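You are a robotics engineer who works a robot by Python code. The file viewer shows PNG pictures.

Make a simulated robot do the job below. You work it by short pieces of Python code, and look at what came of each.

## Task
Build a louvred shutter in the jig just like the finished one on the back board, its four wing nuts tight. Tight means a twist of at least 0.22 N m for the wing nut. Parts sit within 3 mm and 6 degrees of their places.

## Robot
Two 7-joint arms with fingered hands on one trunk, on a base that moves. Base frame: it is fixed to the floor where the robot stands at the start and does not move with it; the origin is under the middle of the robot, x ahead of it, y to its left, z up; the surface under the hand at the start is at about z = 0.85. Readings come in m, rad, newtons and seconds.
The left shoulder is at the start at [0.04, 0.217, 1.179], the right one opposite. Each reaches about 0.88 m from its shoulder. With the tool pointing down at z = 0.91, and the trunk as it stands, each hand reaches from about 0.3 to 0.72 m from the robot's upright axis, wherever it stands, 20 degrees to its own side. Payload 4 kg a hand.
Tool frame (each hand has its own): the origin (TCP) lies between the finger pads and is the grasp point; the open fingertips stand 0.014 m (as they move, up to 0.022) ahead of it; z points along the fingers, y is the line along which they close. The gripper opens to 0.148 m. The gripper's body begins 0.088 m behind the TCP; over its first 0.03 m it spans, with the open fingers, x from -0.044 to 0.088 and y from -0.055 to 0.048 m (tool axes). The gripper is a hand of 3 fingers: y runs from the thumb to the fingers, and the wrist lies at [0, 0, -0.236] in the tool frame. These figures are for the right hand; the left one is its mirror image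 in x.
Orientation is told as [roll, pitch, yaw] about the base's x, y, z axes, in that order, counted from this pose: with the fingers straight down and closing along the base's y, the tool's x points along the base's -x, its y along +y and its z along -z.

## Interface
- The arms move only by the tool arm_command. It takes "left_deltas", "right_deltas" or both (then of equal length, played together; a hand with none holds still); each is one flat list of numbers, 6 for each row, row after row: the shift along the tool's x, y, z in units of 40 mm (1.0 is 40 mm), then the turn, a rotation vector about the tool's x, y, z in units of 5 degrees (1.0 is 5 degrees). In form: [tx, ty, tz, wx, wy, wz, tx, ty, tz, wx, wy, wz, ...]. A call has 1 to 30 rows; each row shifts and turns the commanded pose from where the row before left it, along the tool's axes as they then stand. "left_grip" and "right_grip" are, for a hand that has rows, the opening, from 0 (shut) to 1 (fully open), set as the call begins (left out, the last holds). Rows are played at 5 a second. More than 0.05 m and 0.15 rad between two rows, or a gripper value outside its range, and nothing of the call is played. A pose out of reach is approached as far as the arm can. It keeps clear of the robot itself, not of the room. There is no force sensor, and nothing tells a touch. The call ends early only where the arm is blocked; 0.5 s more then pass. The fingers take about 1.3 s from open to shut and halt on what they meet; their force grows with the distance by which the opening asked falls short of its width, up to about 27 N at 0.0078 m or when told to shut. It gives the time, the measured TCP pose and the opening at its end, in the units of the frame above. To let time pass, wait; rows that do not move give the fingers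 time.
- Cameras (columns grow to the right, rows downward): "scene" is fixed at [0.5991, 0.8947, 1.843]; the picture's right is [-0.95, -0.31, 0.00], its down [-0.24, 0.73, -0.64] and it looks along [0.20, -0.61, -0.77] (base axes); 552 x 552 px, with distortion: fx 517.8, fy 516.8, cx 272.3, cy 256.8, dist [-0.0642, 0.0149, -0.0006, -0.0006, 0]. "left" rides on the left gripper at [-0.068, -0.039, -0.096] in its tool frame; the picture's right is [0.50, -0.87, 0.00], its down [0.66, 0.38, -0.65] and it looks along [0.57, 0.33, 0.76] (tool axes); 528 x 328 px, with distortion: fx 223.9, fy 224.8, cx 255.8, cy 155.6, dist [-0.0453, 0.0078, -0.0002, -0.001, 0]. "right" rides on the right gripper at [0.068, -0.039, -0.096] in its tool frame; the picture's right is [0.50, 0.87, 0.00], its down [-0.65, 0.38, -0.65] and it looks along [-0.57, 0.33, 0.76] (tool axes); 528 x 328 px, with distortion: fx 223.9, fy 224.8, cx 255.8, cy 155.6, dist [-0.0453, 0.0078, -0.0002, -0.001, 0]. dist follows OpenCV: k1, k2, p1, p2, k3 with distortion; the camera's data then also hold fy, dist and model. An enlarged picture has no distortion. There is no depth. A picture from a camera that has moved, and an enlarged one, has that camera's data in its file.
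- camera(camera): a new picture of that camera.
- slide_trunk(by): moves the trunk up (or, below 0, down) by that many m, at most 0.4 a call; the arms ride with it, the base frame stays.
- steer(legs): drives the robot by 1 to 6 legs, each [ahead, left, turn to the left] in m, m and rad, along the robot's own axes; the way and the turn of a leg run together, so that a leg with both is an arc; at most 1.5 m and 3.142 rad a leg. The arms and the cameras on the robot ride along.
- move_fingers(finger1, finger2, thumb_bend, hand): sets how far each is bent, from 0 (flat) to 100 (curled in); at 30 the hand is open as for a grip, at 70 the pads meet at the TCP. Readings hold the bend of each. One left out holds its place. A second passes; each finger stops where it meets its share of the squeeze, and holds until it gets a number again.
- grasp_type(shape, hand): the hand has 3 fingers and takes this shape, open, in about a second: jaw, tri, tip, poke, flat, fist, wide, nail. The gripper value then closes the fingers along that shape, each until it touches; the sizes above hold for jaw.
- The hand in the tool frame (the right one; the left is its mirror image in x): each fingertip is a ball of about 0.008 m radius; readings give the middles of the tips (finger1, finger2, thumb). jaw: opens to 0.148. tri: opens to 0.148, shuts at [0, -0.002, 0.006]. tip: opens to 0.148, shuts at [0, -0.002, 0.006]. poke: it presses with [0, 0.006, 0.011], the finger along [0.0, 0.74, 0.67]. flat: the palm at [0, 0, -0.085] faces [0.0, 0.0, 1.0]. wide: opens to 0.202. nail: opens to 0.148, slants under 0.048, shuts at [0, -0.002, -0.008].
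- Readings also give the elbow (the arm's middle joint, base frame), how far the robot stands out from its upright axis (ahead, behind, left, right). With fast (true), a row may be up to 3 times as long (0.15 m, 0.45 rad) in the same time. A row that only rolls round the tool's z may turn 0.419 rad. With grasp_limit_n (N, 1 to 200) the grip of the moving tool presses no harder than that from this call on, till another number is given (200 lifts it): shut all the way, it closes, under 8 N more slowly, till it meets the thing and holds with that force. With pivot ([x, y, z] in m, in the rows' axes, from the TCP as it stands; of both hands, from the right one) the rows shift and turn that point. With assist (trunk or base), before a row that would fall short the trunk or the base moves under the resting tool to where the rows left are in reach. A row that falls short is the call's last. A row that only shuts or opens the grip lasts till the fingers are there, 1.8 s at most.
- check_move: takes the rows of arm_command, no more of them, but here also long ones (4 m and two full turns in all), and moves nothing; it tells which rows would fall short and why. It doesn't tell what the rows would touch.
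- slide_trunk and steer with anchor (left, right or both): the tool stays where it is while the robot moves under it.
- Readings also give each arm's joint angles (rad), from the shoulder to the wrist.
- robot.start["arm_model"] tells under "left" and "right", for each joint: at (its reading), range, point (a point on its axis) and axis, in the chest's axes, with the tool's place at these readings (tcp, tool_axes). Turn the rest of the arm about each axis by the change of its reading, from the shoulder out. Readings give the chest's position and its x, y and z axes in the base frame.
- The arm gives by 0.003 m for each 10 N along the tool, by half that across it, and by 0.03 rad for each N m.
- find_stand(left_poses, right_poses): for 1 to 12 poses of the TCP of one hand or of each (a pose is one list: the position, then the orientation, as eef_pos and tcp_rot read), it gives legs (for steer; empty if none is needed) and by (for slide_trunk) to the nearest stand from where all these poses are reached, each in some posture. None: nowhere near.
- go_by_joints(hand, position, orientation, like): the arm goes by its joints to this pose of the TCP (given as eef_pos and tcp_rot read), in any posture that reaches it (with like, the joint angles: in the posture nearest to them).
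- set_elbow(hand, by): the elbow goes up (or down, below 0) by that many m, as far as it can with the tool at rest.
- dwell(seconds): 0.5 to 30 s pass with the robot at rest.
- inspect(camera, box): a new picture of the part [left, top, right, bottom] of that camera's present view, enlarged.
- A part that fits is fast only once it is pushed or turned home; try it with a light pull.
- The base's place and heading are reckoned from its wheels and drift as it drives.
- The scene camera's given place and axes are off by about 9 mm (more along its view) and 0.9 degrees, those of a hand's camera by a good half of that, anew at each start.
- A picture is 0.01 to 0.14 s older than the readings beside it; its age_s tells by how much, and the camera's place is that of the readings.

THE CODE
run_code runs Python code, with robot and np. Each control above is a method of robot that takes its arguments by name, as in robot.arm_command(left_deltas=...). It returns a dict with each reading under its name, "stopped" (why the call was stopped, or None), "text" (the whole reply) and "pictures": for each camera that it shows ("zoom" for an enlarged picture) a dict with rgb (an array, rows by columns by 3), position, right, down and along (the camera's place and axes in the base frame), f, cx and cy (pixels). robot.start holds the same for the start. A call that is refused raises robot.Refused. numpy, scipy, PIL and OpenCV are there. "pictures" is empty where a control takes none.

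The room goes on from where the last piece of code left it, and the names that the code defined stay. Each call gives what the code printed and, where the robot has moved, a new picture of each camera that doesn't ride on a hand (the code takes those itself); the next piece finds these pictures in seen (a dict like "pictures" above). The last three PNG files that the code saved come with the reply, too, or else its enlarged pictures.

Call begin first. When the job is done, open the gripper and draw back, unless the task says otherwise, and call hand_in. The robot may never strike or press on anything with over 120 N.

Request:
begin()

```text
The code runs in /workdir/runs/start0.
clock: 0.0
left_eef_pos: [0.4824, 0.1021, 1.1671]
left_tcp_rot: [0.001, 0.002, 0.001]
left_opening: 0.1477
left_shape: jaw
left_bend: [30.0, 30.0, 30.0]
left_fingertips: [[-0.071, 0.0409, 0.0055], [0.0717, 0.0415, 0.0058], [0.0005, -0.0821, 0.0061]]
left_joint angles: [2.08, 0.426, -1.62, 1.55, -1.862, 2.159, -1.171]
left_elbow: [0.3379, 0.3391, 1.3456]
right_eef_pos: [0.3508, -0.2864, 1.1082]
right_tcp_rot: [0.0, 0.002, -0.001]
right_opening: 0.1479
right_shape: jaw
right_bend: [30.0, 30.0, 30.0]
right_fingertips: [[0.0713, 0.0411, 0.0057], [-0.07, 0.0412, 0.0059], [0.0003, -0.0814, 0.006]]
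right_joint angles: [1.874, 1.059, -1.318, 2.196, -2.054, 2.419, 1.873]
right_elbow: [0.2333, -0.5213, 1.2477]
trunk travel left (down, up): [-0.35, 0.156]
robot x, y, heading: [0.0016, 0.0007, 0.001]
stands out: [0.577, 0.276, 0.405, 0.591]
chest position: [0.0048, -0.0017, 1.1785]
chest axes: [[1.0, 0.0, -0.0042], [0.0, 1.0, 0.001], [0.0042, -0.001, 1.0]]
at 0 s; pictures: scene
```

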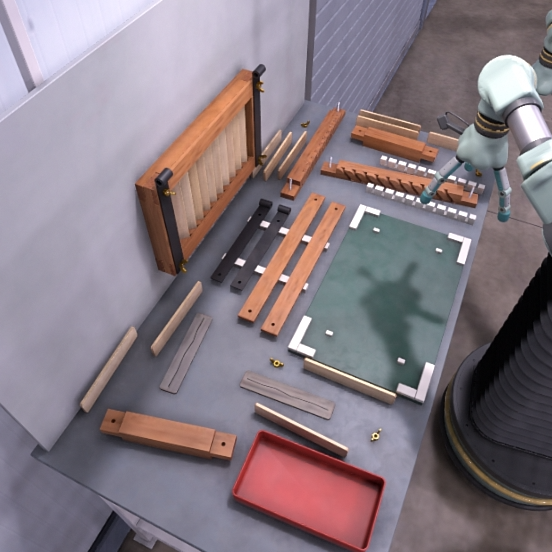

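```python
import json
from PIL import Image
print(robot.start.keys())
print(robot.start['arm_model'])
def save(p,name):
    Image.fromarray(p['rgb']).save(name)
r=robot.inspect(camera='scene',box=[120,50,300,290]); save(r['pictures']['zoom'],'a.png'); print(r['text'])
r=robot.inspect(camera='scene',box=[300,80,500,240]); save(r['pictures']['zoom'],'b.png')
r=robot.inspect(camera='scene',box=[190,170,370,350]); save(r['pictures']['zoom'],'c.png')
print(r['pictures']['zoom'].keys(), r['pictures']['zoom']['rgb'].shape)
```

```text
dict_keys(['stopped', 'text', 'clock', 'left_eef_pos', 'left_tcp_rot', 'left_opening', 'left_shape', 'left_bend', 'left_fingertips', 'left_joint angles', 'left_elbow', 'right_eef_pos', 'right_tcp_rot', 'right_opening', 'right_shape', 'right_bend', 'right_fingertips', 'right_joint angles', 'right_elbow', 'trunk travel left (down, up)', 'robot x, y, heading', 'stands out', 'chest position', 'chest axes', 'pictures', 'arm_model'])
{'left': {'at': [2.08026, 0.42621, -1.62001, 1.54968, -1.86227, 2.15932, -1.17077], 'range': [[-1.15192, 2.96706], [-0.40143, 2.56563], [-2.56563, 2.56563], [0.03491, 2.51327], [-2.86234, 2.86234], [-2.86234, 2.86234], [-3.00197, 3.00197]], 'point': [[0.0351, 0.1476, 0.0008], [0.0351, 0.2177, 0.0008], [0.122, 0.2631, 0.0497], [0.3363, 0.3415, 0.1688], [0.3955, 0.2745, 0.1973], [0.4712, 0.1045, 0.2295], [0.4716, 0.1044, 0.1745]], 'axis': [[0.0, -1.0, 0.001], [-0.4913, 0.0009, 0.871], [-0.7931, -0.4139, -0.4469], [0.4729, 0.044, -0.88], [-0.4006, 0.9003, -0.1703], [0.3329, 0.7985, 0.5016], [-0.0073, 0.0013, 1.0]], 'slides': [False, False, False, False, False, False, False], 'tcp': [0.4729, 0.1041, -0.0062], 'tool_axes': [[-1.0, -0.0009, -0.0073], [-0.0009, 1.0, -0.0013], [0.0073, -0.0013, -1.0]]}, 'right': {'at': [1.87518, 1.05994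, -1.31685, 2.19545, -2.05425, 2.41938, 1.87326], 'range': [[-1.15192, 2.96706], [-0.40143, 2.56563], [-2.56563, 2.56563], [0.03491, 2.51327], [-2.86234, 2.86234], [-2.86234, 2.86234], [-3.00197, 3.00197]], 'point': [[0.0351, -0.1453, 0.0011], [0.0351, -0.2154, 0.0012], [0.0861, -0.311, 0.0175], [0.2271, -0.5197, 0.0706], [0.2796, -0.4531, 0.1109], [0.3397, -0.2842, 0.1703], [0.3401, -0.2842, 0.1153]], 'axis': [[0.0, -1.0, 0.001], [0.3037, -0.0009, -0.9528], [0.4659, -0.8722, 0.1493], [-0.5027, -0.122, 0.8558], [0.3182, 0.8944, 0.3144], [-0.2547, 0.8264, -0.5022], [0.0069, -0.0003, -1.0]], 'slides': [False, False, False, False, False, False, False], 'tcp': [0.3413, -0.2843, -0.0654], 'tool_axes': [[-1.0, -0.0003, -0.0069], [-0.0003, 1.0, -0.0003], [0.0069, -0.0003, -1.0]]}}
2.27 times; it has an f, cx and cy of its own
dict_keys(['position', 'right', 'down', 'along', 'f', 'cx', 'cy', 'age_s', 'rgb']) (552, 552, 3)
at 0 s; pictures: a.png, b.png, c.png
```

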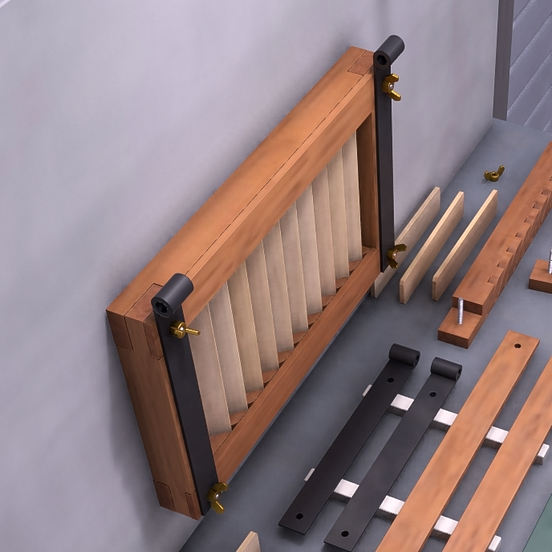

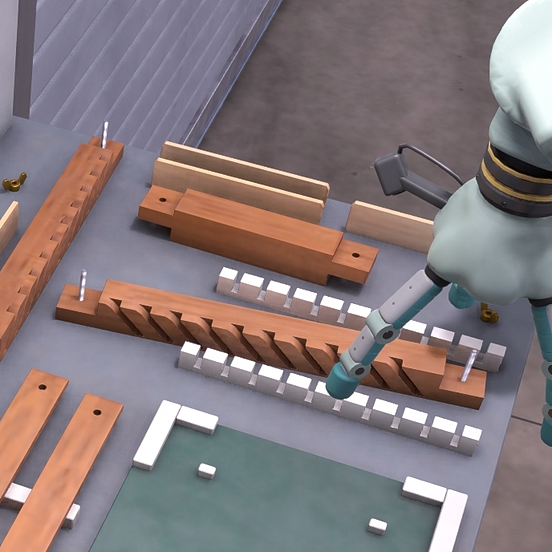

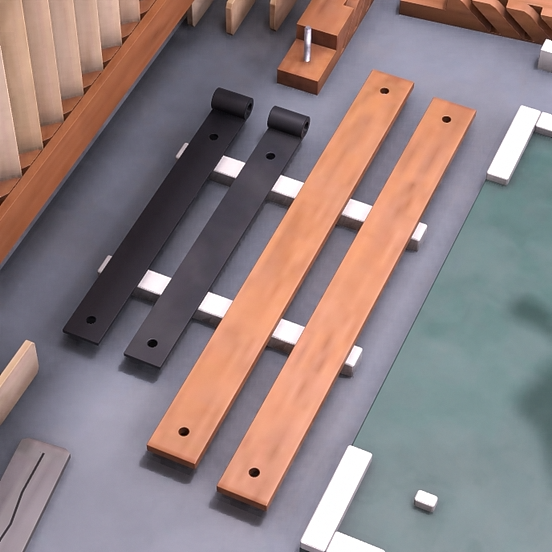

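```python
r=robot.inspect(camera='scene',box=[60,270,280,490]); save(r['pictures']['zoom'],'a.png')
r=robot.inspect(camera='scene',box=[220,300,460,540]); save(r['pictures']['zoom'],'b.png')
L=robot.camera(camera='left'); R=robot.camera(camera='right')
im=np.vstack([L['pictures']['left']['rgb'],R['pictures']['right']['rgb']])
Image.fromarray(im).resize((1056,1312),Image.LANCZOS).save('c.png')
print(L['text'])
print({k:v for k,v in L['pictures']['left'].items() if k!='rgb'})
print({k:v for k,v in robot.start['pictures']['scene'].items() if k!='rgb'})
import time
```

```text
taken
{'position': array([0.5506, 0.0621, 1.2629]), 'right': array([-4.989e-01, -8.667e-01, -7.000e-04]), 'down': array([-0.6541,  0.376 ,  0.6564]), 'along': array([-0.5686,  0.3279, -0.7545]), 'f': 223.9, 'cx': 255.8, 'cy': 155.6, 'fy': 224.8, 'dist': array([-0.0453,  0.0078, -0.0002, -0.001 ,  0.    ]), 'model': 'radial', 'age_s': 0.025}
{'position': array([0.5991, 0.8947, 1.843 ]), 'right': array([-0.9502, -0.3116,  0.    ]), 'down': array([-0.2401,  0.732 , -0.6376]), 'along': array([ 0.1987, -0.6058, -0.7704]), 'f': 517.8, 'cx': 272.3, 'cy': 256.8, 'fy': 516.8, 'dist': array([-0.0642,  0.0149, -0.0006, -0.0006,  0.    ]), 'model': 'radial', 'age_s': 0.045}
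at 0 s; pictures: a.png, b.png, c.png
```

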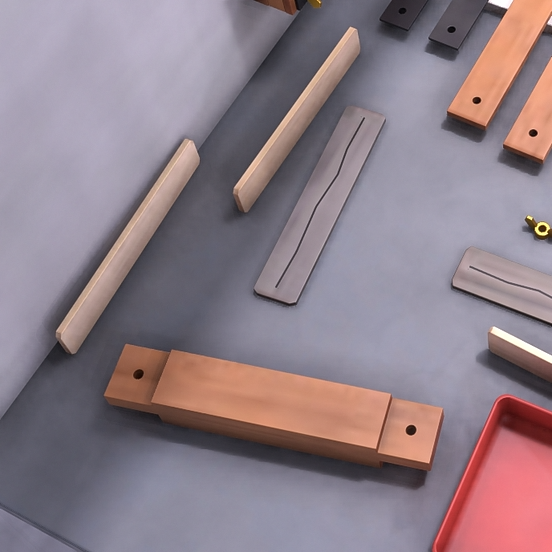

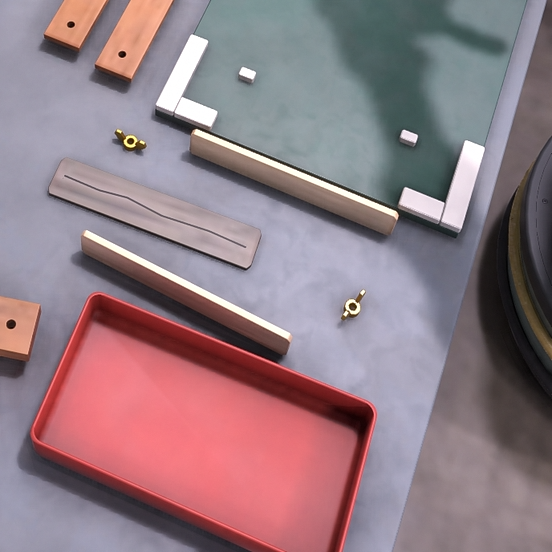

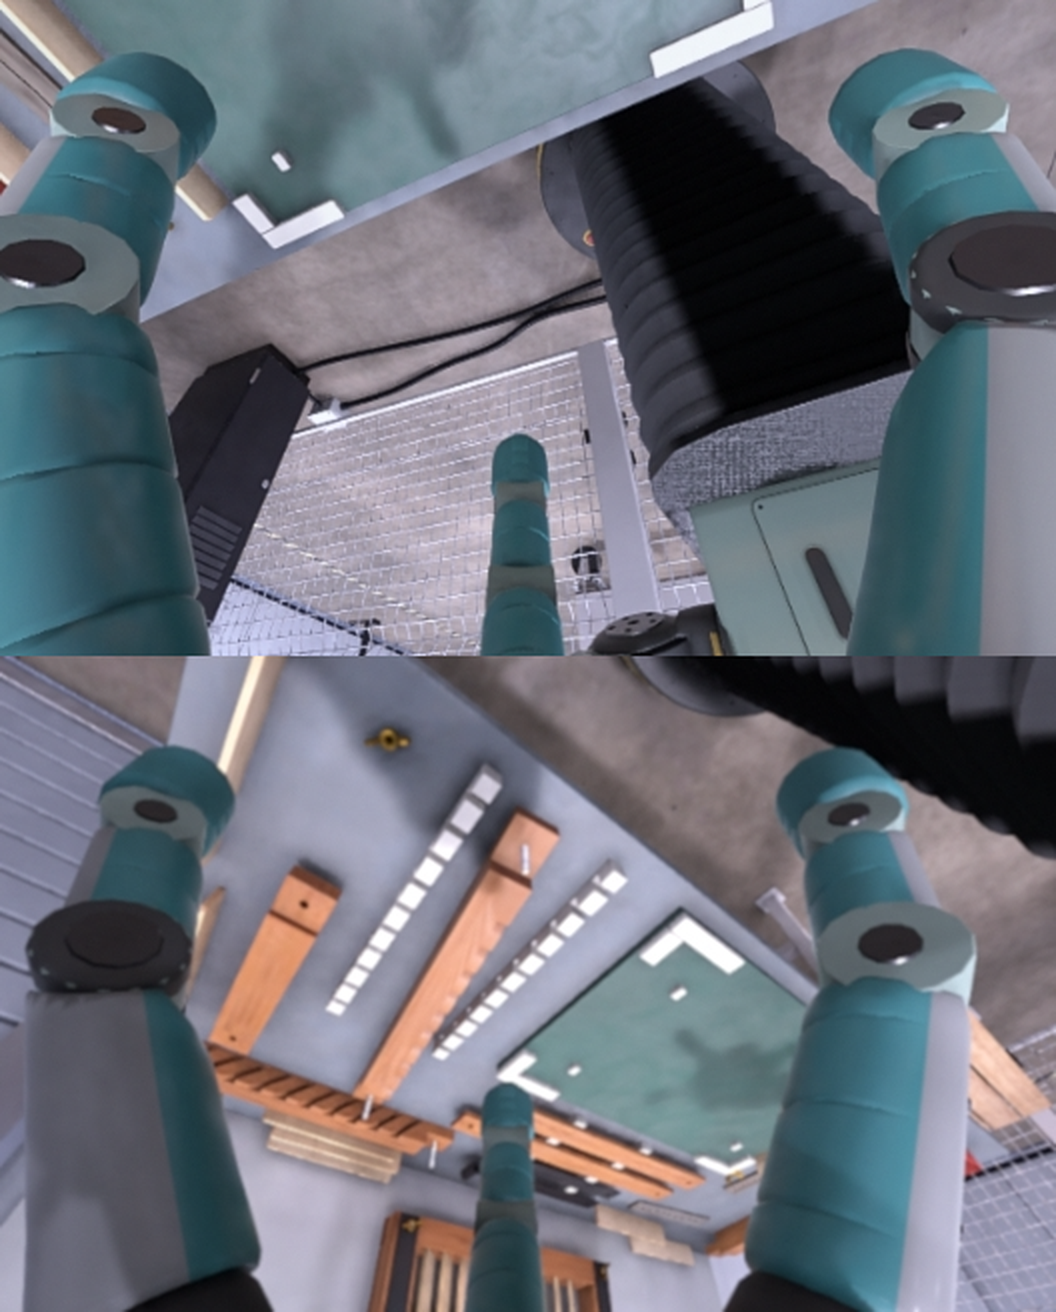

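```python
lib = r'''
import numpy as np, cv2, time
from PIL import Image, ImageDraw
from scipy.spatial.transform import Rotation as Rot
np.set_printoptions(precision=4,suppress=True,linewidth=160)
R0=np.diag([-1.,1,-1])
def rpy2R(r): return Rot.from_euler('xyz',r).as_matrix()@R0
def R2rpy(R): return Rot.from_matrix(R@R0.T).as_euler('xyz')
def save(p,name):
    Image.fromarray(p['rgb'] if isinstance(p,dict) else p).save(name)
def camR(p): return np.array([p['right'],p['down'],p['along']],float).T
def Kd(p):
    K=np.array([[p['f'],0,p['cx']],[0,p.get('fy',p['f']),p['cy']],[0,0,1.]])
    return K,np.array(p.get('dist',np.zeros(5)),float)
def proj(p,X):
    X=np.asarray(X,float); s=X.shape
    Xc=(X.reshape(-1,3)-np.array(p['position']))@camR(p)
    K,d=Kd(p)
    x=Xc[:,0]/Xc[:,2]; y=Xc[:,1]/Xc[:,2]; r2=x*x+y*y
    g=1+d[0]*r2+d[1]*r2*r2+d[4]*r2**3
    xd=x*g+2*d[2]*x*y+d[3]*(r2+2*x*x); yd=y*g+d[2]*(r2+2*y*y)+2*d[3]*x*y
    uv=np.stack([K[0,0]*xd+K[0,2],K[1,1]*yd+K[1,2]],1)
    uv[Xc[:,2]<=0]=-1e4
    return uv.reshape(s[:-1]+(2,))
def ray(p,uv):
    K,d=Kd(p)
    uv=np.asarray(uv,float); s=uv.shape
    n=cv2.undistortPointsIter(uv.reshape(-1,1,2),K,d,None,None,(3,50,1e-10)).reshape(-1,2)
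    v=np.c_[n,np.ones(len(n))]@camR(p).T
    v/=np.linalg.norm(v,axis=1,keepdims=True)
    return v.reshape(s[:-1]+(3,))
def hit(p,uv,z,ax=2):
    v=ray(p,uv); o=np.array(p['position'])
    t=(z-o[ax])/v[...,ax]
    return o+v*t[...,None]
def tri(obs):
    A=np.zeros((3,3));b=np.zeros(3);L=[]
    for p,uv in obs:
        v=ray(p,uv);o=np.array(p['position']);M=np.eye(3)-np.outer(v,v);A+=M;b+=M@o;L.append((M,o))
    X=np.linalg.solve(A,b)
    return X,[round(float(np.linalg.norm(M@(X-o))),4) for M,o in L]
def zoom(cam,box):
    return robot.inspect(camera=cam,box=[int(b) for b in box])['pictures']['zoom']
def ortho(p,x0,x1,y0,y1,z,res):
    # picture: up=+x, left=+y
    xs=np.arange(x1,x0,-res); ys=np.arange(y1,y0,-res)
    X=np.stack(np.meshgrid(xs,ys,indexing='ij')+[np.full((len(xs),len(ys)),z)],-1) if isinstance(np.meshgrid(xs,ys),list) else np.stack(list(np.meshgrid(xs,ys,indexing='ij'))+[np.full((len(xs),len(ys)),z)],-1)
    uv=proj(p,X).astype(np.float32)
    im=cv2.remap(p['rgb'],uv[...,0],uv[...,1],cv2.INTER_CUBIC)
    h,w=p['rgb'].shape[:2]
    m=(uv[...,0]>=0)&(uv[...,0]<=w-1)&(uv[...,1]>=0)&(uv[...,1]<=h-1)
    return im,m
def grid(im,x0,x1,y0,y1,res,step=0.05,col=(255,255,0),al=0.35):
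    o=im.copy()
    for x in np.arange(np.ceil(x0/step)*step,x1,step):
        r=int(round((x1-x)/res)); cv2.line(o,(0,r),(im.shape[1],r),col,1)
    for y in np.arange(np.ceil(y0/step)*step,y1,step):
        c=int(round((y1-y)/res)); cv2.line(o,(c,0),(c,im.shape[0]),col,1)
    o=cv2.addWeighted(o,al,im,1-al,0)
    for x in np.arange(np.ceil(x0/step)*step,x1,step):
        r=int(round((x1-x)/res)); cv2.putText(o,'%.2f'%x,(2,r-2),0,0.4,col,1,cv2.LINE_AA)
    for y in np.arange(np.ceil(y0/step)*step,y1,step):
        c=int(round((y1-y)/res)); cv2.putText(o,'%.2f'%y,(c+2,12),0,0.4,col,1,cv2.LINE_AA)
    return o
'''
open('lib1.py','w').write(lib); exec(lib)
tiles=[]
for v in range(80,552,110):
    for u in range(20,500,110):
        b=[u,min(v,552-130),u+130,min(v,552-130)+130]
        tiles.append(zoom('scene',b))
x0,x1,y0,y1,res=0.22,1.0,-0.75,0.75,0.001
acc=None
for t in tiles:
    im,m=ortho(t,x0,x1,y0,y1,0.85,res)
    if acc is None: acc=np.zeros_like(im)
    acc[m]=im[m]
tiles0=tiles
save(grid(acc,x0,x1,y0,y1,res,0.1),'a.png')
```

```text
Traceback (most recent call last):
  File "code3", line 72, in <module>
    tiles.append(zoom('scene',b))
                 ~~~~^^^^^^^^^^^
Refused: 590 is not a number from 0 to 552
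at 0 s; pictures: 010_zoom.png, 011_zoom.png, 012_zoom.png
```

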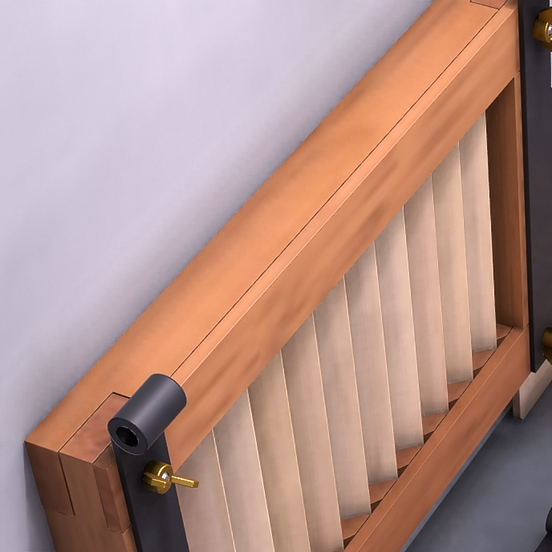

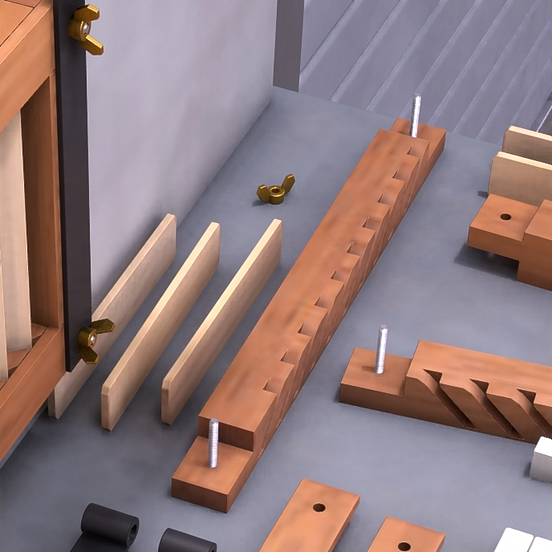

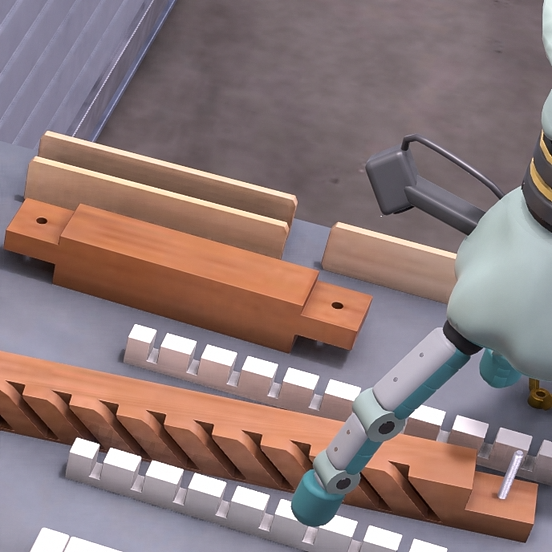

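```python
def scene_tiles(us=range(20,500,110),vs=range(80,552,110),s=130):
    T=[]
    for v in vs:
        for u in us:
            u=min(u,552-s);v=min(v,552-s)
            T.append(zoom('scene',[u,v,u+s,v+s]))
    return T
def mosaic(T,x0,x1,y0,y1,z,res):
    acc=None
    for t in T:
        im,m=ortho(t,x0,x1,y0,y1,z,res)
        if acc is None: acc=np.zeros_like(im)
        acc[m]=im[m]
    return acc
t0=time.time()
tiles0=scene_tiles()
print(time.time()-t0)
x0,x1,y0,y1,res=0.22,1.0,-0.75,0.75,0.001
save(grid(mosaic(tiles0,x0,x1,y0,y1,0.85,res),x0,x1,y0,y1,res,0.1),'a.png')
```

```text
14.292881727218628
at 0 s; pictures: a.png
```

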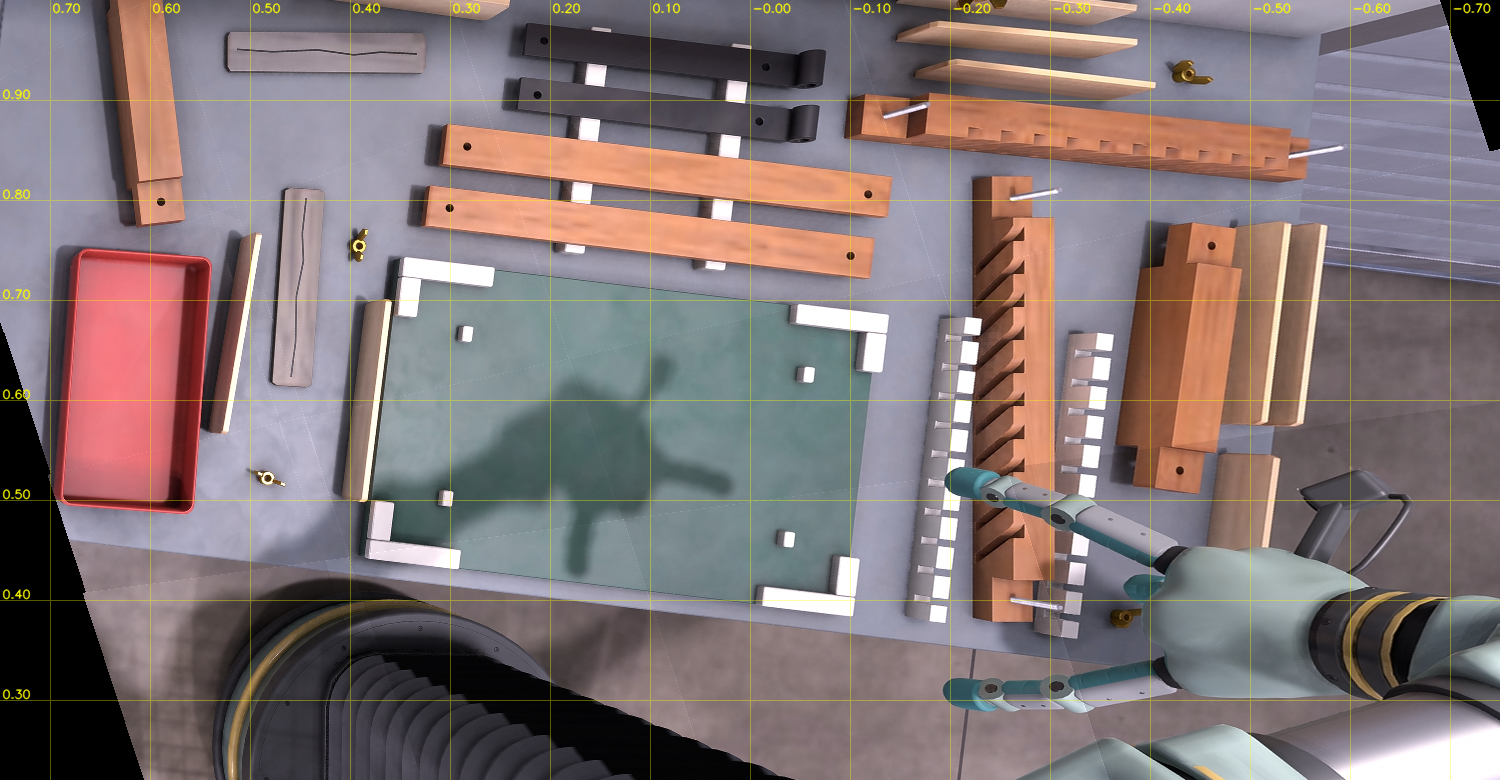

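```python
x0,x1,y0,y1,res=0.72,1.22,-0.65,0.85,0.001
save(grid(mosaic(tiles0,x0,x1,y0,y1,0.85,res),x0,x1,y0,y1,res,0.1),'a.png')
z1=zoom('scene',[125,150,225,290]); z2=zoom('scene',[200,50,300,190])
print(z1['rgb'].shape)
save(np.hstack([z1['rgb'],z2['rgb']]),'b.png')
```

```text
(552, 552, 3)
at 0 s; pictures: a.png, b.png
```

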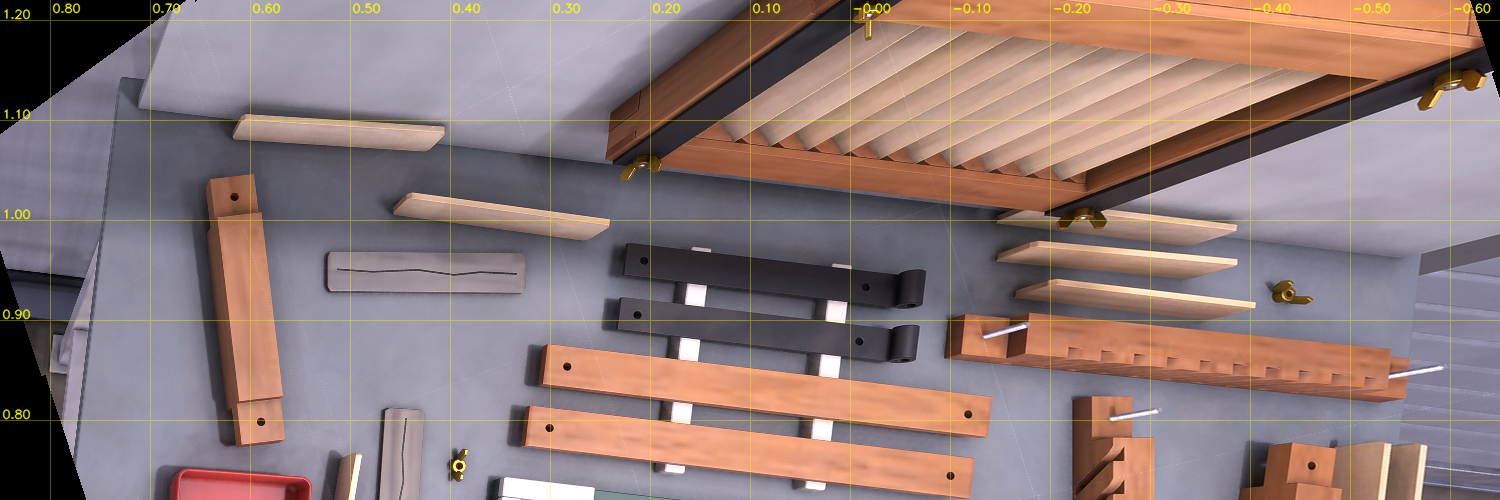

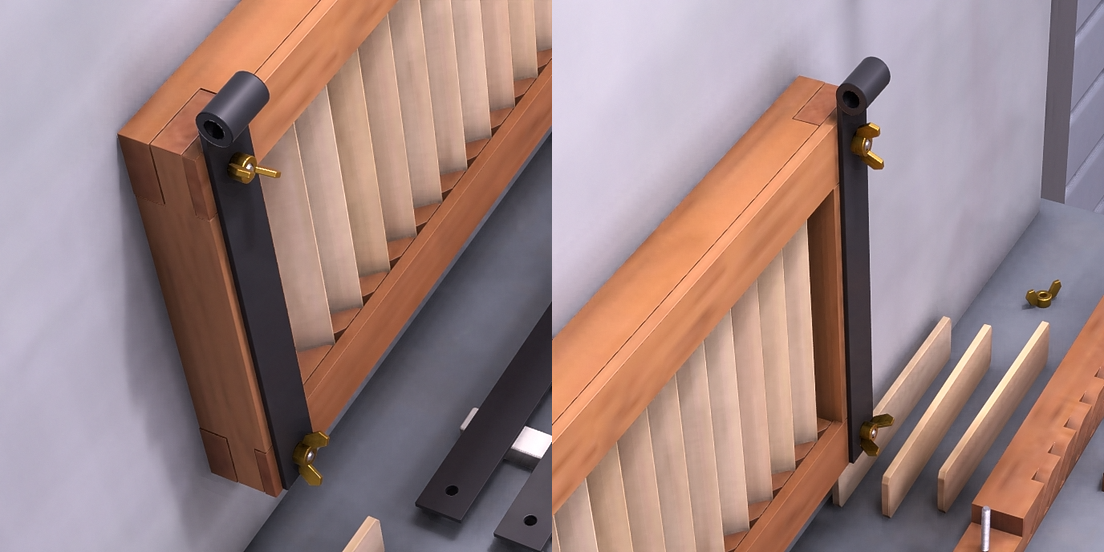

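```python
lib2 = r'''
S={}      # last readings
CMD={}    # my own track of commanded pose
LOG=[]
def upd(r):
    for k,v in r.items():
        if k not in('pictures','text'): S[k]=v
    if 'left_eef_pos' in r: LOG.append({k:v for k,v in r.items() if k not in('pictures','text','arm_model')})
    return r
def pose(h): return np.array(S[h+'_eef_pos'],float),rpy2R(S[h+'_tcp_rot'])
def resync(h=None):
    for k in ([h] if h else ['left','right']): CMD[k]=pose(k)
def rv(R): return Rot.from_matrix(R).as_rotvec()
def ex(w): return Rot.from_rotvec(np.asarray(w,float)).as_matrix()
def mkrows(p0,R0_,way,step=0.03,astep=0.11,nmin=1):
    rows=[];p,R=p0.copy(),R0_.copy()
    for (p1,R1) in way:
        p1=np.asarray(p1,float); w=rv(R.T@R1)
        n=max(nmin,int(np.ceil(np.linalg.norm(p1-p)/step-1e-9)),int(np.ceil(np.linalg.norm(w)/astep-1e-9)))
        d=(p1-p)/n
        for i in range(n):
            rows.append(np.r_[R.T@d/0.04,w/n/np.radians(5)])
            p=p+d;R=R@ex(w/n)
    return rows
def integ(p,R,rows):
    for r in rows:
        p=p+R@(np.array(r[:3])*0.04);R=R@ex(np.array(r[3:])*np.radians(5))
    return p,R
def play(h,rows,grip=None,**kw):
    r=None
    for i in range(0,len(rows),30):
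        ch=rows[i:i+30]
        a={h+'_deltas':[float(x) for q in ch for x in q]}
        if grip is not None and i==0: a[h+'_grip']=float(grip)
        r=upd(robot.arm_command(**a,**kw))
        CMD[h]=integ(*CMD[h],ch)
        if r['stopped']:
            print('STOPPED',h,r['stopped']); resync(h); break
    return r
def err(h):
    p,R=pose(h);pc,Rc=CMD[h]
    return (p-pc)*1000,rv(R@Rc.T)*1000
def go(h,p=None,R=None,grip=None,step=0.03,astep=0.11,nmin=1,**kw):
    pc,Rc=CMD[h]
    if p is None:p=pc
    if R is None:R=Rc
    R=np.asarray(R,float)
    if R.shape==(3,):R=rpy2R(R)
    return play(h,mkrows(pc,Rc,[(p,R)],step,astep,nmin),grip,**kw)
def rel(h,d,**kw): return go(h,CMD[h][0]+np.asarray(d,float),**kw)
def chk(h,way):
    way=[(p,rpy2R(R) if np.shape(R)==(3,) else R) for p,R in way]
    rows=mkrows(*CMD[h],way,step=10,astep=3.2)
    r=robot.check_move(**{h+'_deltas':[float(x) for q in rows for x in q]})
    return r['text']
def st(h=None):
    for k in ([h] if h else ['left','right']):
        e=err(k)
        print(k,np.array(S[k+'_eef_pos']),np.array(S[k+'_tcp_rot']),'open',S[k+'_opening'],'err mm',e[0].round(1),'mrad',e[1].round(0),'q',np.round(S[k+'_joint angles'],2))
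def cam(c):
    r=robot.camera(camera=c);return r['pictures'][c]
def big(p,s=2):
    im=p['rgb'] if isinstance(p,dict) else p
    return cv2.resize(im,None,fx=s,fy=s,interpolation=cv2.INTER_CUBIC)
'''
open('lib2.py','w').write(lib2); exec(lib2)
upd(robot.start); resync()
print(robot.start['left_eef_pos'],robot.start['left_tcp_rot'],robot.start['left_joint angles'])
r=rel('left',[0,0,0.03]); print(r['text']); st()
for d in ([0.03,0,0],[0,0.03,0],[0,0,-0.01],[0.001,0,0],[0.001,0,0],[0,0.001,0],[0,0.001,0],[0,0,0],[0,0,0]):
    rel('left',d); st('left'); print('   ',S['clock'],S['chest position'],S['robot x, y, heading'],S['right_eef_pos'])
```

```text
[0.4824, 0.1021, 1.1671] [0.001, 0.002, 0.001] [2.08, 0.426, -1.62, 1.55, -1.862, 2.159, -1.171]
clock: 1.6
left_eef_pos: [0.4787, 0.1024, 1.2001]
left_tcp_rot: [0.003, 0.002, 0.001]
left_opening: 0.1477
left_shape: jaw
left_bend: [30.0, 30.0, 30.0]
left_fingertips: [[-0.071, 0.0409, 0.0055], [0.0717, 0.0415, 0.0058], [0.0005, -0.0821, 0.0061]]
left_joint angles: [2.149, 0.407, -1.639, 1.487, -1.838, 2.215, -1.241]
left_elbow: [0.3332, 0.3329, 1.3696]
right_eef_pos: [0.3506, -0.2863, 1.1085]
right_tcp_rot: [0.0, 0.002, -0.001]
right_opening: 0.1479
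right_shape: jaw
right_bend: [30.0, 30.0, 30.0]
right_fingertips: [[0.0713, 0.0411, 0.0057], [-0.07, 0.0412, 0.0059], [0.0003, -0.0814, 0.006]]
right_joint angles: [1.874, 1.059, -1.316, 2.196, -2.053, 2.419, 1.873]
right_elbow: [0.2333, -0.5213, 1.2477]
left joints allow a turn about the tool's z of: [1.745, -4.538]
trunk travel left (down, up): [-0.35, 0.156]
robot x, y, heading: [0.0016, 0.0007, 0.001]
stands out: [0.574, 0.276, 0.4, 0.591]
chest position: [0.0047, -0.0017, 1.1785]
chest axes: [[1.0, 0.0, -0.0041], [0.0, 1.0, 0.001], [0.0041, -0.001, 1.0]]
left [0.4787 0.1024 1.2001] [0.003 0.002 0.001] open 0.1477 err mm [-3.7  0.3  3. ] mrad [ 2.  0. -0.] q [ 2.15  0.41 -1.64  1.49 -1.84  2.22 -1.24]
right [ 0.3506 -0.2863  1.1085] [ 0.     0.002 -0.001] open 0.1479 err mm [-0.2  0.1  0.3] mrad [0. 0. 0.] q [ 1.87  1.06 -1.32  2.2  -2.05  2.42  1.87]
left [0.5074 0.1007 1.1979] [0.003 0.004 0.001] open 0.1477 err mm [-5.  -1.4  0.8] mrad [ 2.  2. -0.] q [ 2.14  0.36 -1.69  1.35 -1.85  2.21 -1.34]
    2.4 [0.0053, -0.0021, 1.1785] [0.0016, 0.0007, 0.001] [0.3509, -0.2866, 1.1082]
left [0.5097 0.1314 1.1993] [ 0.001  0.002 -0.001] open 0.1477 err mm [-2.7 -0.7  2.2] mrad [ 0.  0. -2.] q [ 2.16  0.42 -1.71  1.38 -1.85  2.22 -1.39]
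    3.3 [0.0052, -0.0003, 1.1787] [0.0016, 0.0007, 0.001] [0.3501, -0.2852, 1.1088]
left [0.5106 0.1314 1.189 ] [ 0.003  0.002 -0.001] open 0.1477 err mm [-1.8 -0.7  1.9] mrad [ 2.  0. -2.] q [ 2.14  0.43 -1.71  1.4  -1.86  2.2  -1.36]
    4.0 [0.0056, -0.0017, 1.1793] [0.0016, 0.0007, 0.001] [0.3512, -0.2873, 1.1082]
left [0.5112 0.1298 1.1883] [0.003 0.002 0.001] open 0.1477 err mm [-2.2 -2.3  1.2] mrad [ 2.  0. -0.] q [ 2.14  0.43 -1.71  1.4  -1.86  2.2  -1.36]
    4.6 [0.0055, -0.0017, 1.1793] [0.0016, 0.0007, 0.001] [0.351, -0.2873, 1.1082]
left [0.5121 0.1322 1.1888] [0.003 0.002 0.001] open 0.1477 err mm [-2.3  0.1  1.7] mrad [ 2.  0. -0.] q [ 2.14  0.43 -1.71  1.39 -1.86  2.2  -1.37]
    5.1 [0.0054, -0.0017, 1.1793] [0.0016, 0.0007, 0.001] [0.351, -0.2873, 1.1083]
left [0.5124 0.1343 1.19  ] [ 0.003  0.002 -0.001] open 0.1477 err mm [-2.   1.2  2.9] mrad [ 2.  0. -2.] q [ 2.14  0.43 -1.71  1.39 -1.86  2.2  -1.38]
    5.8 [0.0054, -0.0017, 1.1793] [0.0016, 0.0007, 0.001] [0.351, -0.2873, 1.1083]
left [0.5124 0.1346 1.19  ] [0.003 0.002 0.001] open 0.1477 err mm [-2.   0.5  2.9] mrad [ 2.  0. -0.] q [ 2.14  0.43 -1.71  1.39 -1.86  2.2  -1.38]
    6.1 [0.0055, -0.0018, 1.1793] [0.0016, 0.0007, 0.001] [0.351, -0.2873, 1.1082]
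left [0.512  0.1348 1.1896] [0.003 0.002 0.001] open 0.1477 err mm [-2.4  0.7  2.5] mrad [ 2.  0. -0.] q [ 2.14  0.43 -1.71  1.39 -1.86  2.2  -1.38]
    6.4 [0.0054, -0.0017, 1.1793] [0.0016, 0.0007, 0.001] [0.351, -0.2873, 1.1083]
left [0.512  0.1351 1.1896] [ 0.003  0.002 -0.001] open 0.1477 err mm [-2.4  1.   2.5] mrad [ 2.  0. -2.] q [ 2.14  0.43 -1.71  1.39 -1.86  2.2  -1.38]
    6.7 [0.0054, -0.0017, 1.1793] [0.0016, 0.0007, 0.001] [0.351, -0.2873, 1.1083]
at 7 s; pictures: scene
```

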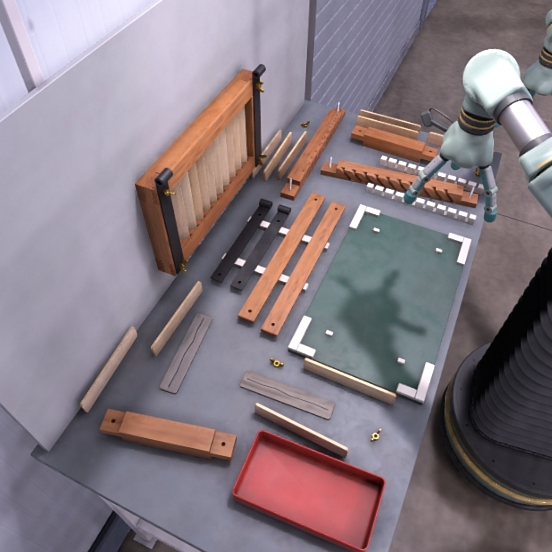

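```python
print(chk('right',[([0.17,-0.5,1.1],[0,0,0]),([0.17,-0.5,0.82],[0,-0.4,0])]))
print(robot.find_stand(left_poses=[[1.08,0.5,0.88,0,-0.6,0]])['text'])
```

```text
every row is in reach
right fingertips at the last pose, as now bent (base frame): [[0.106, -0.458, 0.788], [0.237, -0.458, 0.844], [0.172, -0.581, 0.816]]
legs: [[0.225, 0.375, 0.0], [0.0, 0.0, -1.047]]
by: -0.1
at 7 s; pictures: scene
```

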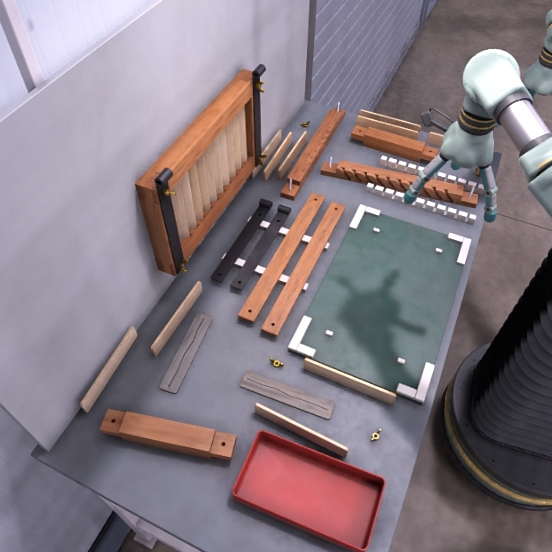

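```python
go('right',[0.17,-0.5,1.1],[0,0,0]); go('right',[0.15,-0.5,0.75],[0,-0.4,0]); st()
p=cam('right'); save(big(p),'a.png'); under=p
print({k:v for k,v in p.items() if k!='rgb'})
```

```text
left [0.5116 0.1363 1.1895] [0.003 0.002 0.001] open 0.1477 err mm [-2.8  2.2  2.4] mrad [ 2.  0. -0.] q [ 2.13  0.43 -1.7   1.38 -1.87  2.21 -1.39]
right [ 0.1476 -0.4945  0.7528] [ 0.    -0.401  0.004] open 0.1479 err mm [-2.4  5.5  2.8] mrad [ 0. -1.  4.] q [ 1.85  2.4  -2.44  2.22 -2.44  0.92  1.36]
{'position': array([ 0.0482, -0.5348,  0.8152]), 'right': array([-0.4643,  0.8635, -0.1966]), 'down': array([0.3456, 0.3811, 0.8575]), 'along': array([ 0.8155,  0.3303, -0.4753]), 'f': 223.9, 'cx': 255.8, 'cy': 155.6, 'fy': 224.8, 'dist': array([-0.0453,  0.0078, -0.0002, -0.001 ,  0.    ]), 'model': 'radial', 'age_s': 0.029}
at 14 s; pictures: scene, a.png
```

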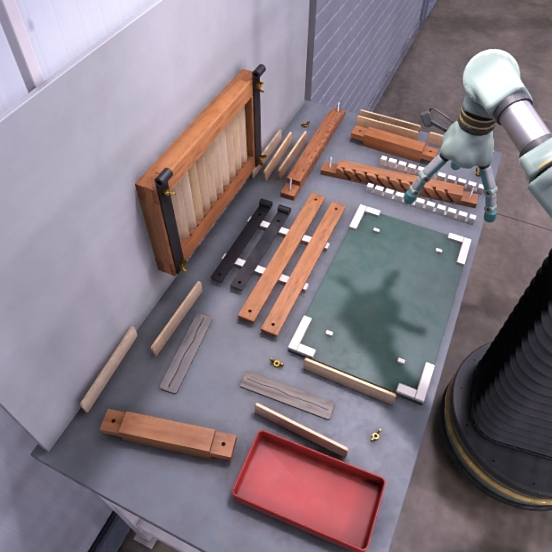

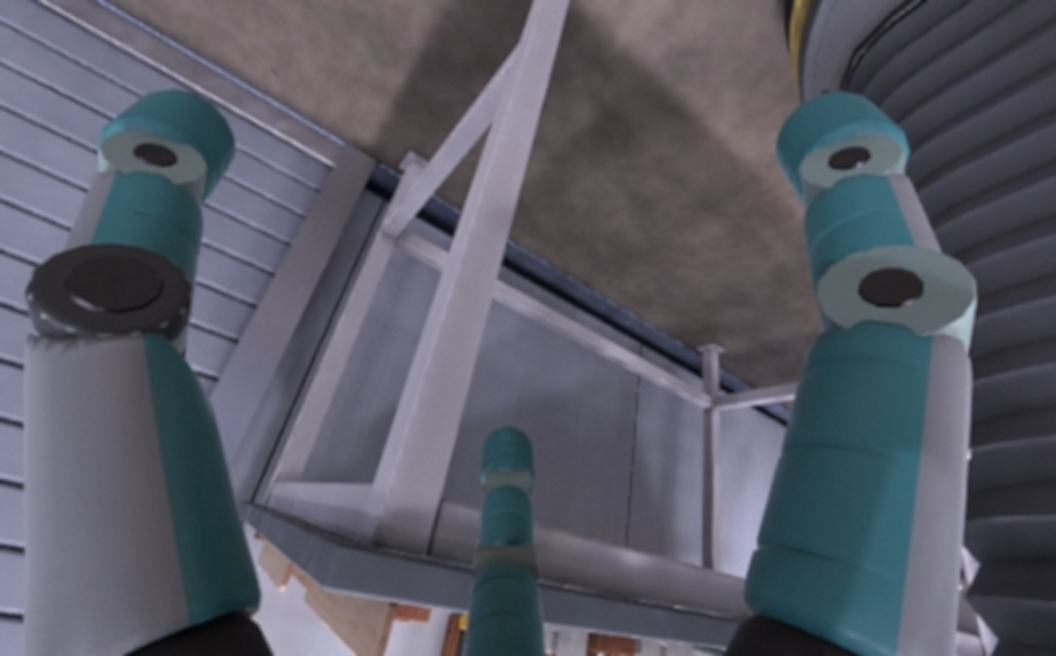

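```python
go('right',[0.15,-0.5,1.1],[0,0,0]); go('right',[0.45,-0.33,1.06],[0,0,0]); st('right')
p=cam('right')
z=zoom('right',[130,0,390,160])
for q in (p,z): print({k:(v if k!='rgb' else v.shape) for k,v in q.items()})
z2=zoom('right',[230,100,290,160]); print({k:(v if k!='rgb' else v.shape) for k,v in z2.items()})
save(big(p)[::-1,::-1].copy(),'a.png'); save(z2['rgb'][::-1,::-1].copy(),'b.png')
```

```text
right [ 0.446  -0.3301  1.0621] [ 0.    -0.001  0.005] open 0.1479 err mm [-4.  -0.1  2.1] mrad [ 0. -1.  5.] q [-0.68  2.27  0.69  1.88 -1.56  1.56  1.81]
{'position': array([ 0.3782, -0.3683,  1.1576]), 'right': array([-0.5045,  0.8634,  0.0015]), 'down': array([0.6533, 0.3807, 0.6544]), 'along': array([ 0.5645,  0.3312, -0.7562]), 'f': 223.9, 'cx': 255.8, 'cy': 155.6, 'fy': 224.8, 'dist': array([-0.0453,  0.0078, -0.0002, -0.001 ,  0.    ]), 'model': 'radial', 'age_s': 0.045, 'rgb': (328, 528, 3)}
{'position': array([ 0.3782, -0.3683,  1.1576]), 'right': array([-0.5045,  0.8634,  0.0015]), 'down': array([0.6533, 0.3807, 0.6544]), 'along': array([ 0.5645,  0.3312, -0.7562]), 'f': 439.4, 'cx': 254.5, 'cy': 317.3, 'age_s': 0.045, 'rgb': (328, 528, 3)}
{'position': array([ 0.3782, -0.3683,  1.1576]), 'right': array([-0.5045,  0.8634,  0.0015]), 'down': array([0.6533, 0.3807, 0.6544]), 'along': array([ 0.5645,  0.3312, -0.7562]), 'f': 1226.4, 'cx': 240.8, 'cy': 304.4, 'age_s': 0.045, 'rgb': (328, 528, 3)}
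at 21 s; pictures: scene, a.png, b.png
```

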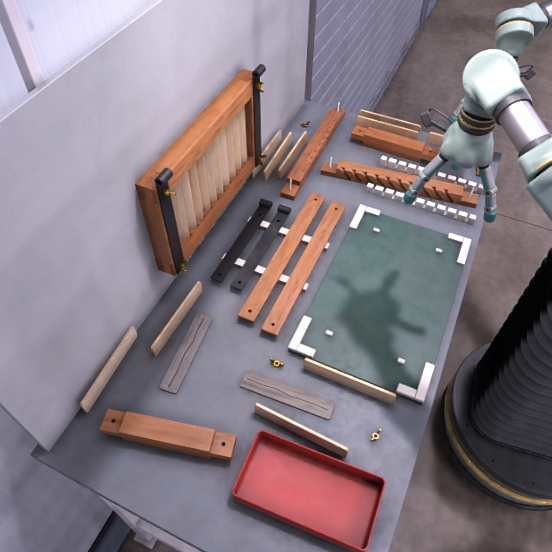

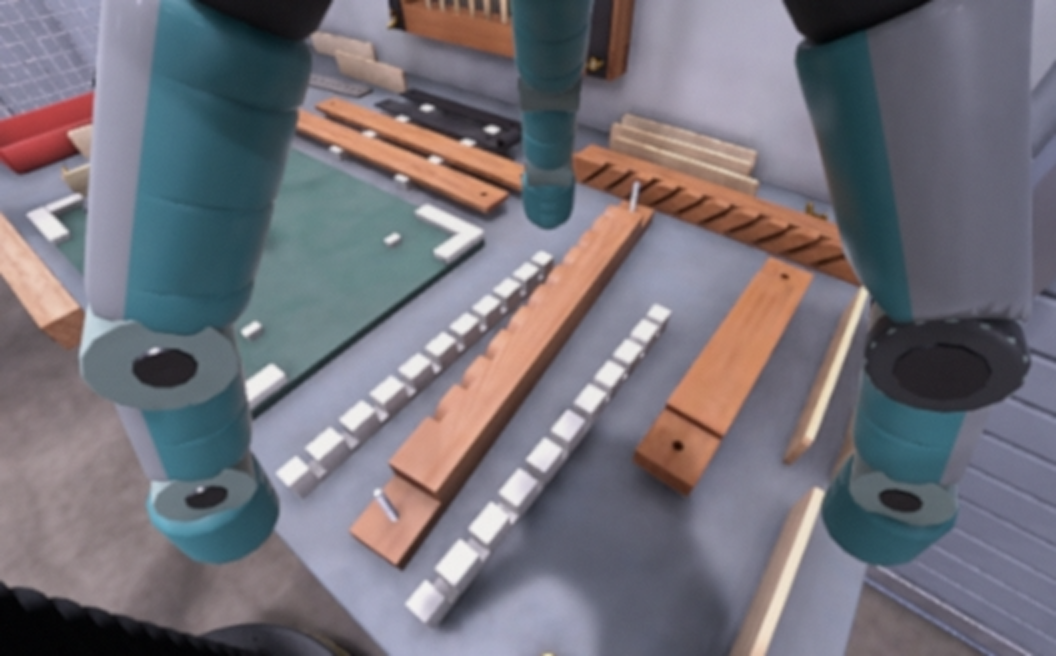

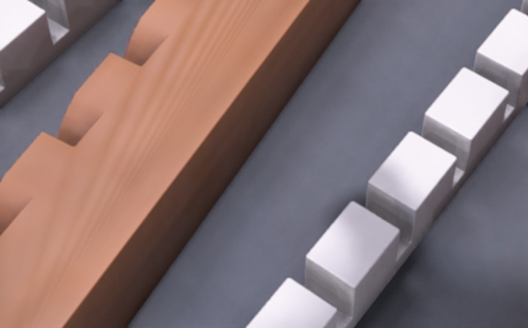

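```python
lib3 = r'''
CAL={'left':np.zeros(6),'right':np.zeros(6),'scene':np.zeros(6)}  # camera-frame corrections: dp (m), dw (rad)
def fix(p):
    # picture with calibrated camera pose
    c=CAL[p['cam']]; R=p['R_raw']; q=dict(p)
    q['position']=p['p_raw']+R@c[:3]; Rn=R@ex(c[3:])
    q['right'],q['down'],q['along']=Rn.T
    return q
def tag(p,c):
    p=dict(p); p['cam']=c; p['p_raw']=np.array(p['position'],float)
    U,_,Vt=np.linalg.svd(camR(p)); p['R_raw']=U@Vt
    if c!='scene': p['tcp']=pose(c); p['q']=np.array(S[c+'_joint angles']); p['tips']=np.array(S[c+'_fingertips'])
    p['base']=np.array(S['robot x, y, heading'])
    return fix(p)
def cam(c): return tag(robot.camera(camera=c)['pictures'][c],c)
def zoom(c,box): return tag(robot.inspect(camera=c,box=[int(round(b)) for b in box])['pictures']['zoom'],c)
SIZE={'left':(528,328),'right':(528,328),'scene':(552,552)}
def hires(c,s=3,box=None):
    W,H=SIZE[c]
    if box is None: box=[0,0,W,H]
    box=[max(0,box[0]),max(0,box[1]),min(W,box[2]),min(H,box[3])]
    tw,th=W/s,H/s
    nx=max(1,int(np.ceil((box[2]-box[0]-tw)/(tw*0.93)))+1); ny=max(1,int(np.ceil((box[3]-box[1]-th)/(th*0.93)))+1)
    us=np.linspace(box[0],box[2]-tw,nx) if nx>1 else [(box[0]+box[2]-tw)/2]
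    vs=np.linspace(box[1],box[3]-th,ny) if ny>1 else [(box[1]+box[3]-th)/2]
    T=[]
    for v in vs:
        for u in us:
            u=min(max(u,0),W-tw);v=min(max(v,0),H-th)
            T.append(zoom(c,[u,v,u+tw,v+th]))
    if len(T)==1: return T[0]
    f=float(np.mean([t['f'] for t in T]))
    x0=min(-t['cx']/t['f'] for t in T);x1=max((W-1-t['cx'])/t['f'] for t in T)
    y0=min(-t['cy']/t['f'] for t in T);y1=max((H-1-t['cy'])/t['f'] for t in T)
    w,h=int((x1-x0)*f),int((y1-y0)*f); cx,cy=-x0*f,-y0*f
    acc=np.zeros((h,w,3));ws=np.zeros((h,w))
    wx=np.minimum(np.arange(W),np.arange(W)[::-1]);wy=np.minimum(np.arange(H),np.arange(H)[::-1])
    wt=(np.minimum(np.minimum(wx[None],wy[:,None]),12)**2).astype(np.float32)
    for t in T:
        k=f/t['f'];M=np.array([[k,0,cx-k*t['cx']],[0,k,cy-k*t['cy']]])
        im=cv2.warpAffine(t['rgb'],M,(w,h),flags=cv2.INTER_CUBIC,borderMode=cv2.BORDER_REPLICATE);m=cv2.warpAffine(wt,M,(w,h))
        acc+=im*m[...,None];ws+=m
    q=dict(T[0]);q.update(rgb=(acc/np.maximum(ws,1e-6)[...,None]).astype(np.uint8),f=f,cx=cx,cy=cy)
    return q
def rawcam(c):
    return cam(c)
def look(c,X,s=5,half=None):
    # enlarged picture centred on base-frame point(s) X
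    p=cam(c); uv=proj(p,np.array(X,float).reshape(-1,3))
    W,H=SIZE[c]
    m=8 if half is None else half
    b=[uv[:,0].min()-m,uv[:,1].min()-m,uv[:,0].max()+m,uv[:,1].max()+m]
    return hires(c,s,b)
def virt(p,X,fov,size=(600,450),up=(0,0,1)):
    # re-render looking at X, upright; fov = width in m at X
    o=np.array(p['position']);a=np.asarray(X,float)-o;d=np.linalg.norm(a);a/=d
    r=np.cross(a,np.array(up,float));r/=np.linalg.norm(r);dn=np.cross(a,r)
    f=size[0]*d/fov
    q={k:v for k,v in p.items() if k not in('dist','fy','model')}
    q.update(right=r,down=dn,along=a,f=f,cx=(size[0]-1)/2,cy=(size[1]-1)/2)
    u,v=np.meshgrid(np.arange(size[0]),np.arange(size[1]))
    P=o+a+((u-q['cx'])/f)[...,None]*r+((v-q['cy'])/f)[...,None]*dn
    uv=proj(p,P).astype(np.float32)
    q['rgb']=cv2.remap(p['rgb'],uv[...,0],uv[...,1],cv2.INTER_CUBIC)
    return q
def draw(p,segs=(),pts=(),col=(0,255,0),im=None):
    im=p['rgb'].copy() if im is None else im
    for a,b in segs:
        P=np.linspace(a,b,8);uv=proj(p,P)
        if np.abs(uv).max()<8000: cv2.polylines(im,[np.round(uv*16).astype(np.int32)],False,col,1,cv2.LINE_AA,4)
    for X in pts:
        uv=proj(p,np.array(X,float))
        if np.abs(uv).max()<8000: cv2.circle(im,tuple(int(x) for x in np.round(uv*16)),3*16,col,1,cv2.LINE_AA,4)
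    return im
def sheet(ims,nc=2):
    ims=[i['rgb'] if isinstance(i,dict) else i for i in ims]
    h=max(i.shape[0] for i in ims);w=max(i.shape[1] for i in ims);nr=-(-len(ims)//nc)
    o=np.zeros((nr*h,nc*w,3),np.uint8)
    for k,i in enumerate(ims): o[k//nc*h:k//nc*h+i.shape[0],k%nc*w:k%nc*w+i.shape[1]]=i
    return o
'''
open('lib3.py','w').write(lib3); exec(lib3)
go('left',[0.36,0.42,1.1],[0,0,0.5]); st('left')
t0=time.time();pl=hires('left',2); print(time.time()-t0,pl['rgb'].shape)
v=virt(pl,[0,0,0.8],1.0,(800,700))
segs=[]
for zz in (0.85,0.2):
  for r_ in (0.12,0.16) if zz>0.5 else (0.276,):
    a=np.linspace(0,2*np.pi,37); P=np.c_[r_*np.cos(a),r_*np.sin(a),a*0+zz]; segs+=list(zip(P[:-1],P[1:]))
save(draw(v,segs),'a.png')
```

```text
left [0.3597 0.4214 1.1012] [-0.005 -0.001  0.498] open 0.1477 err mm [-0.3  1.4  1.2] mrad [-4. -3. -2.] q [ 2.3   1.33 -1.88  1.99 -2.13  2.36 -1.28]
5.1233861446380615 (664, 1069, 3)
at 24 s; pictures: scene, a.png
```

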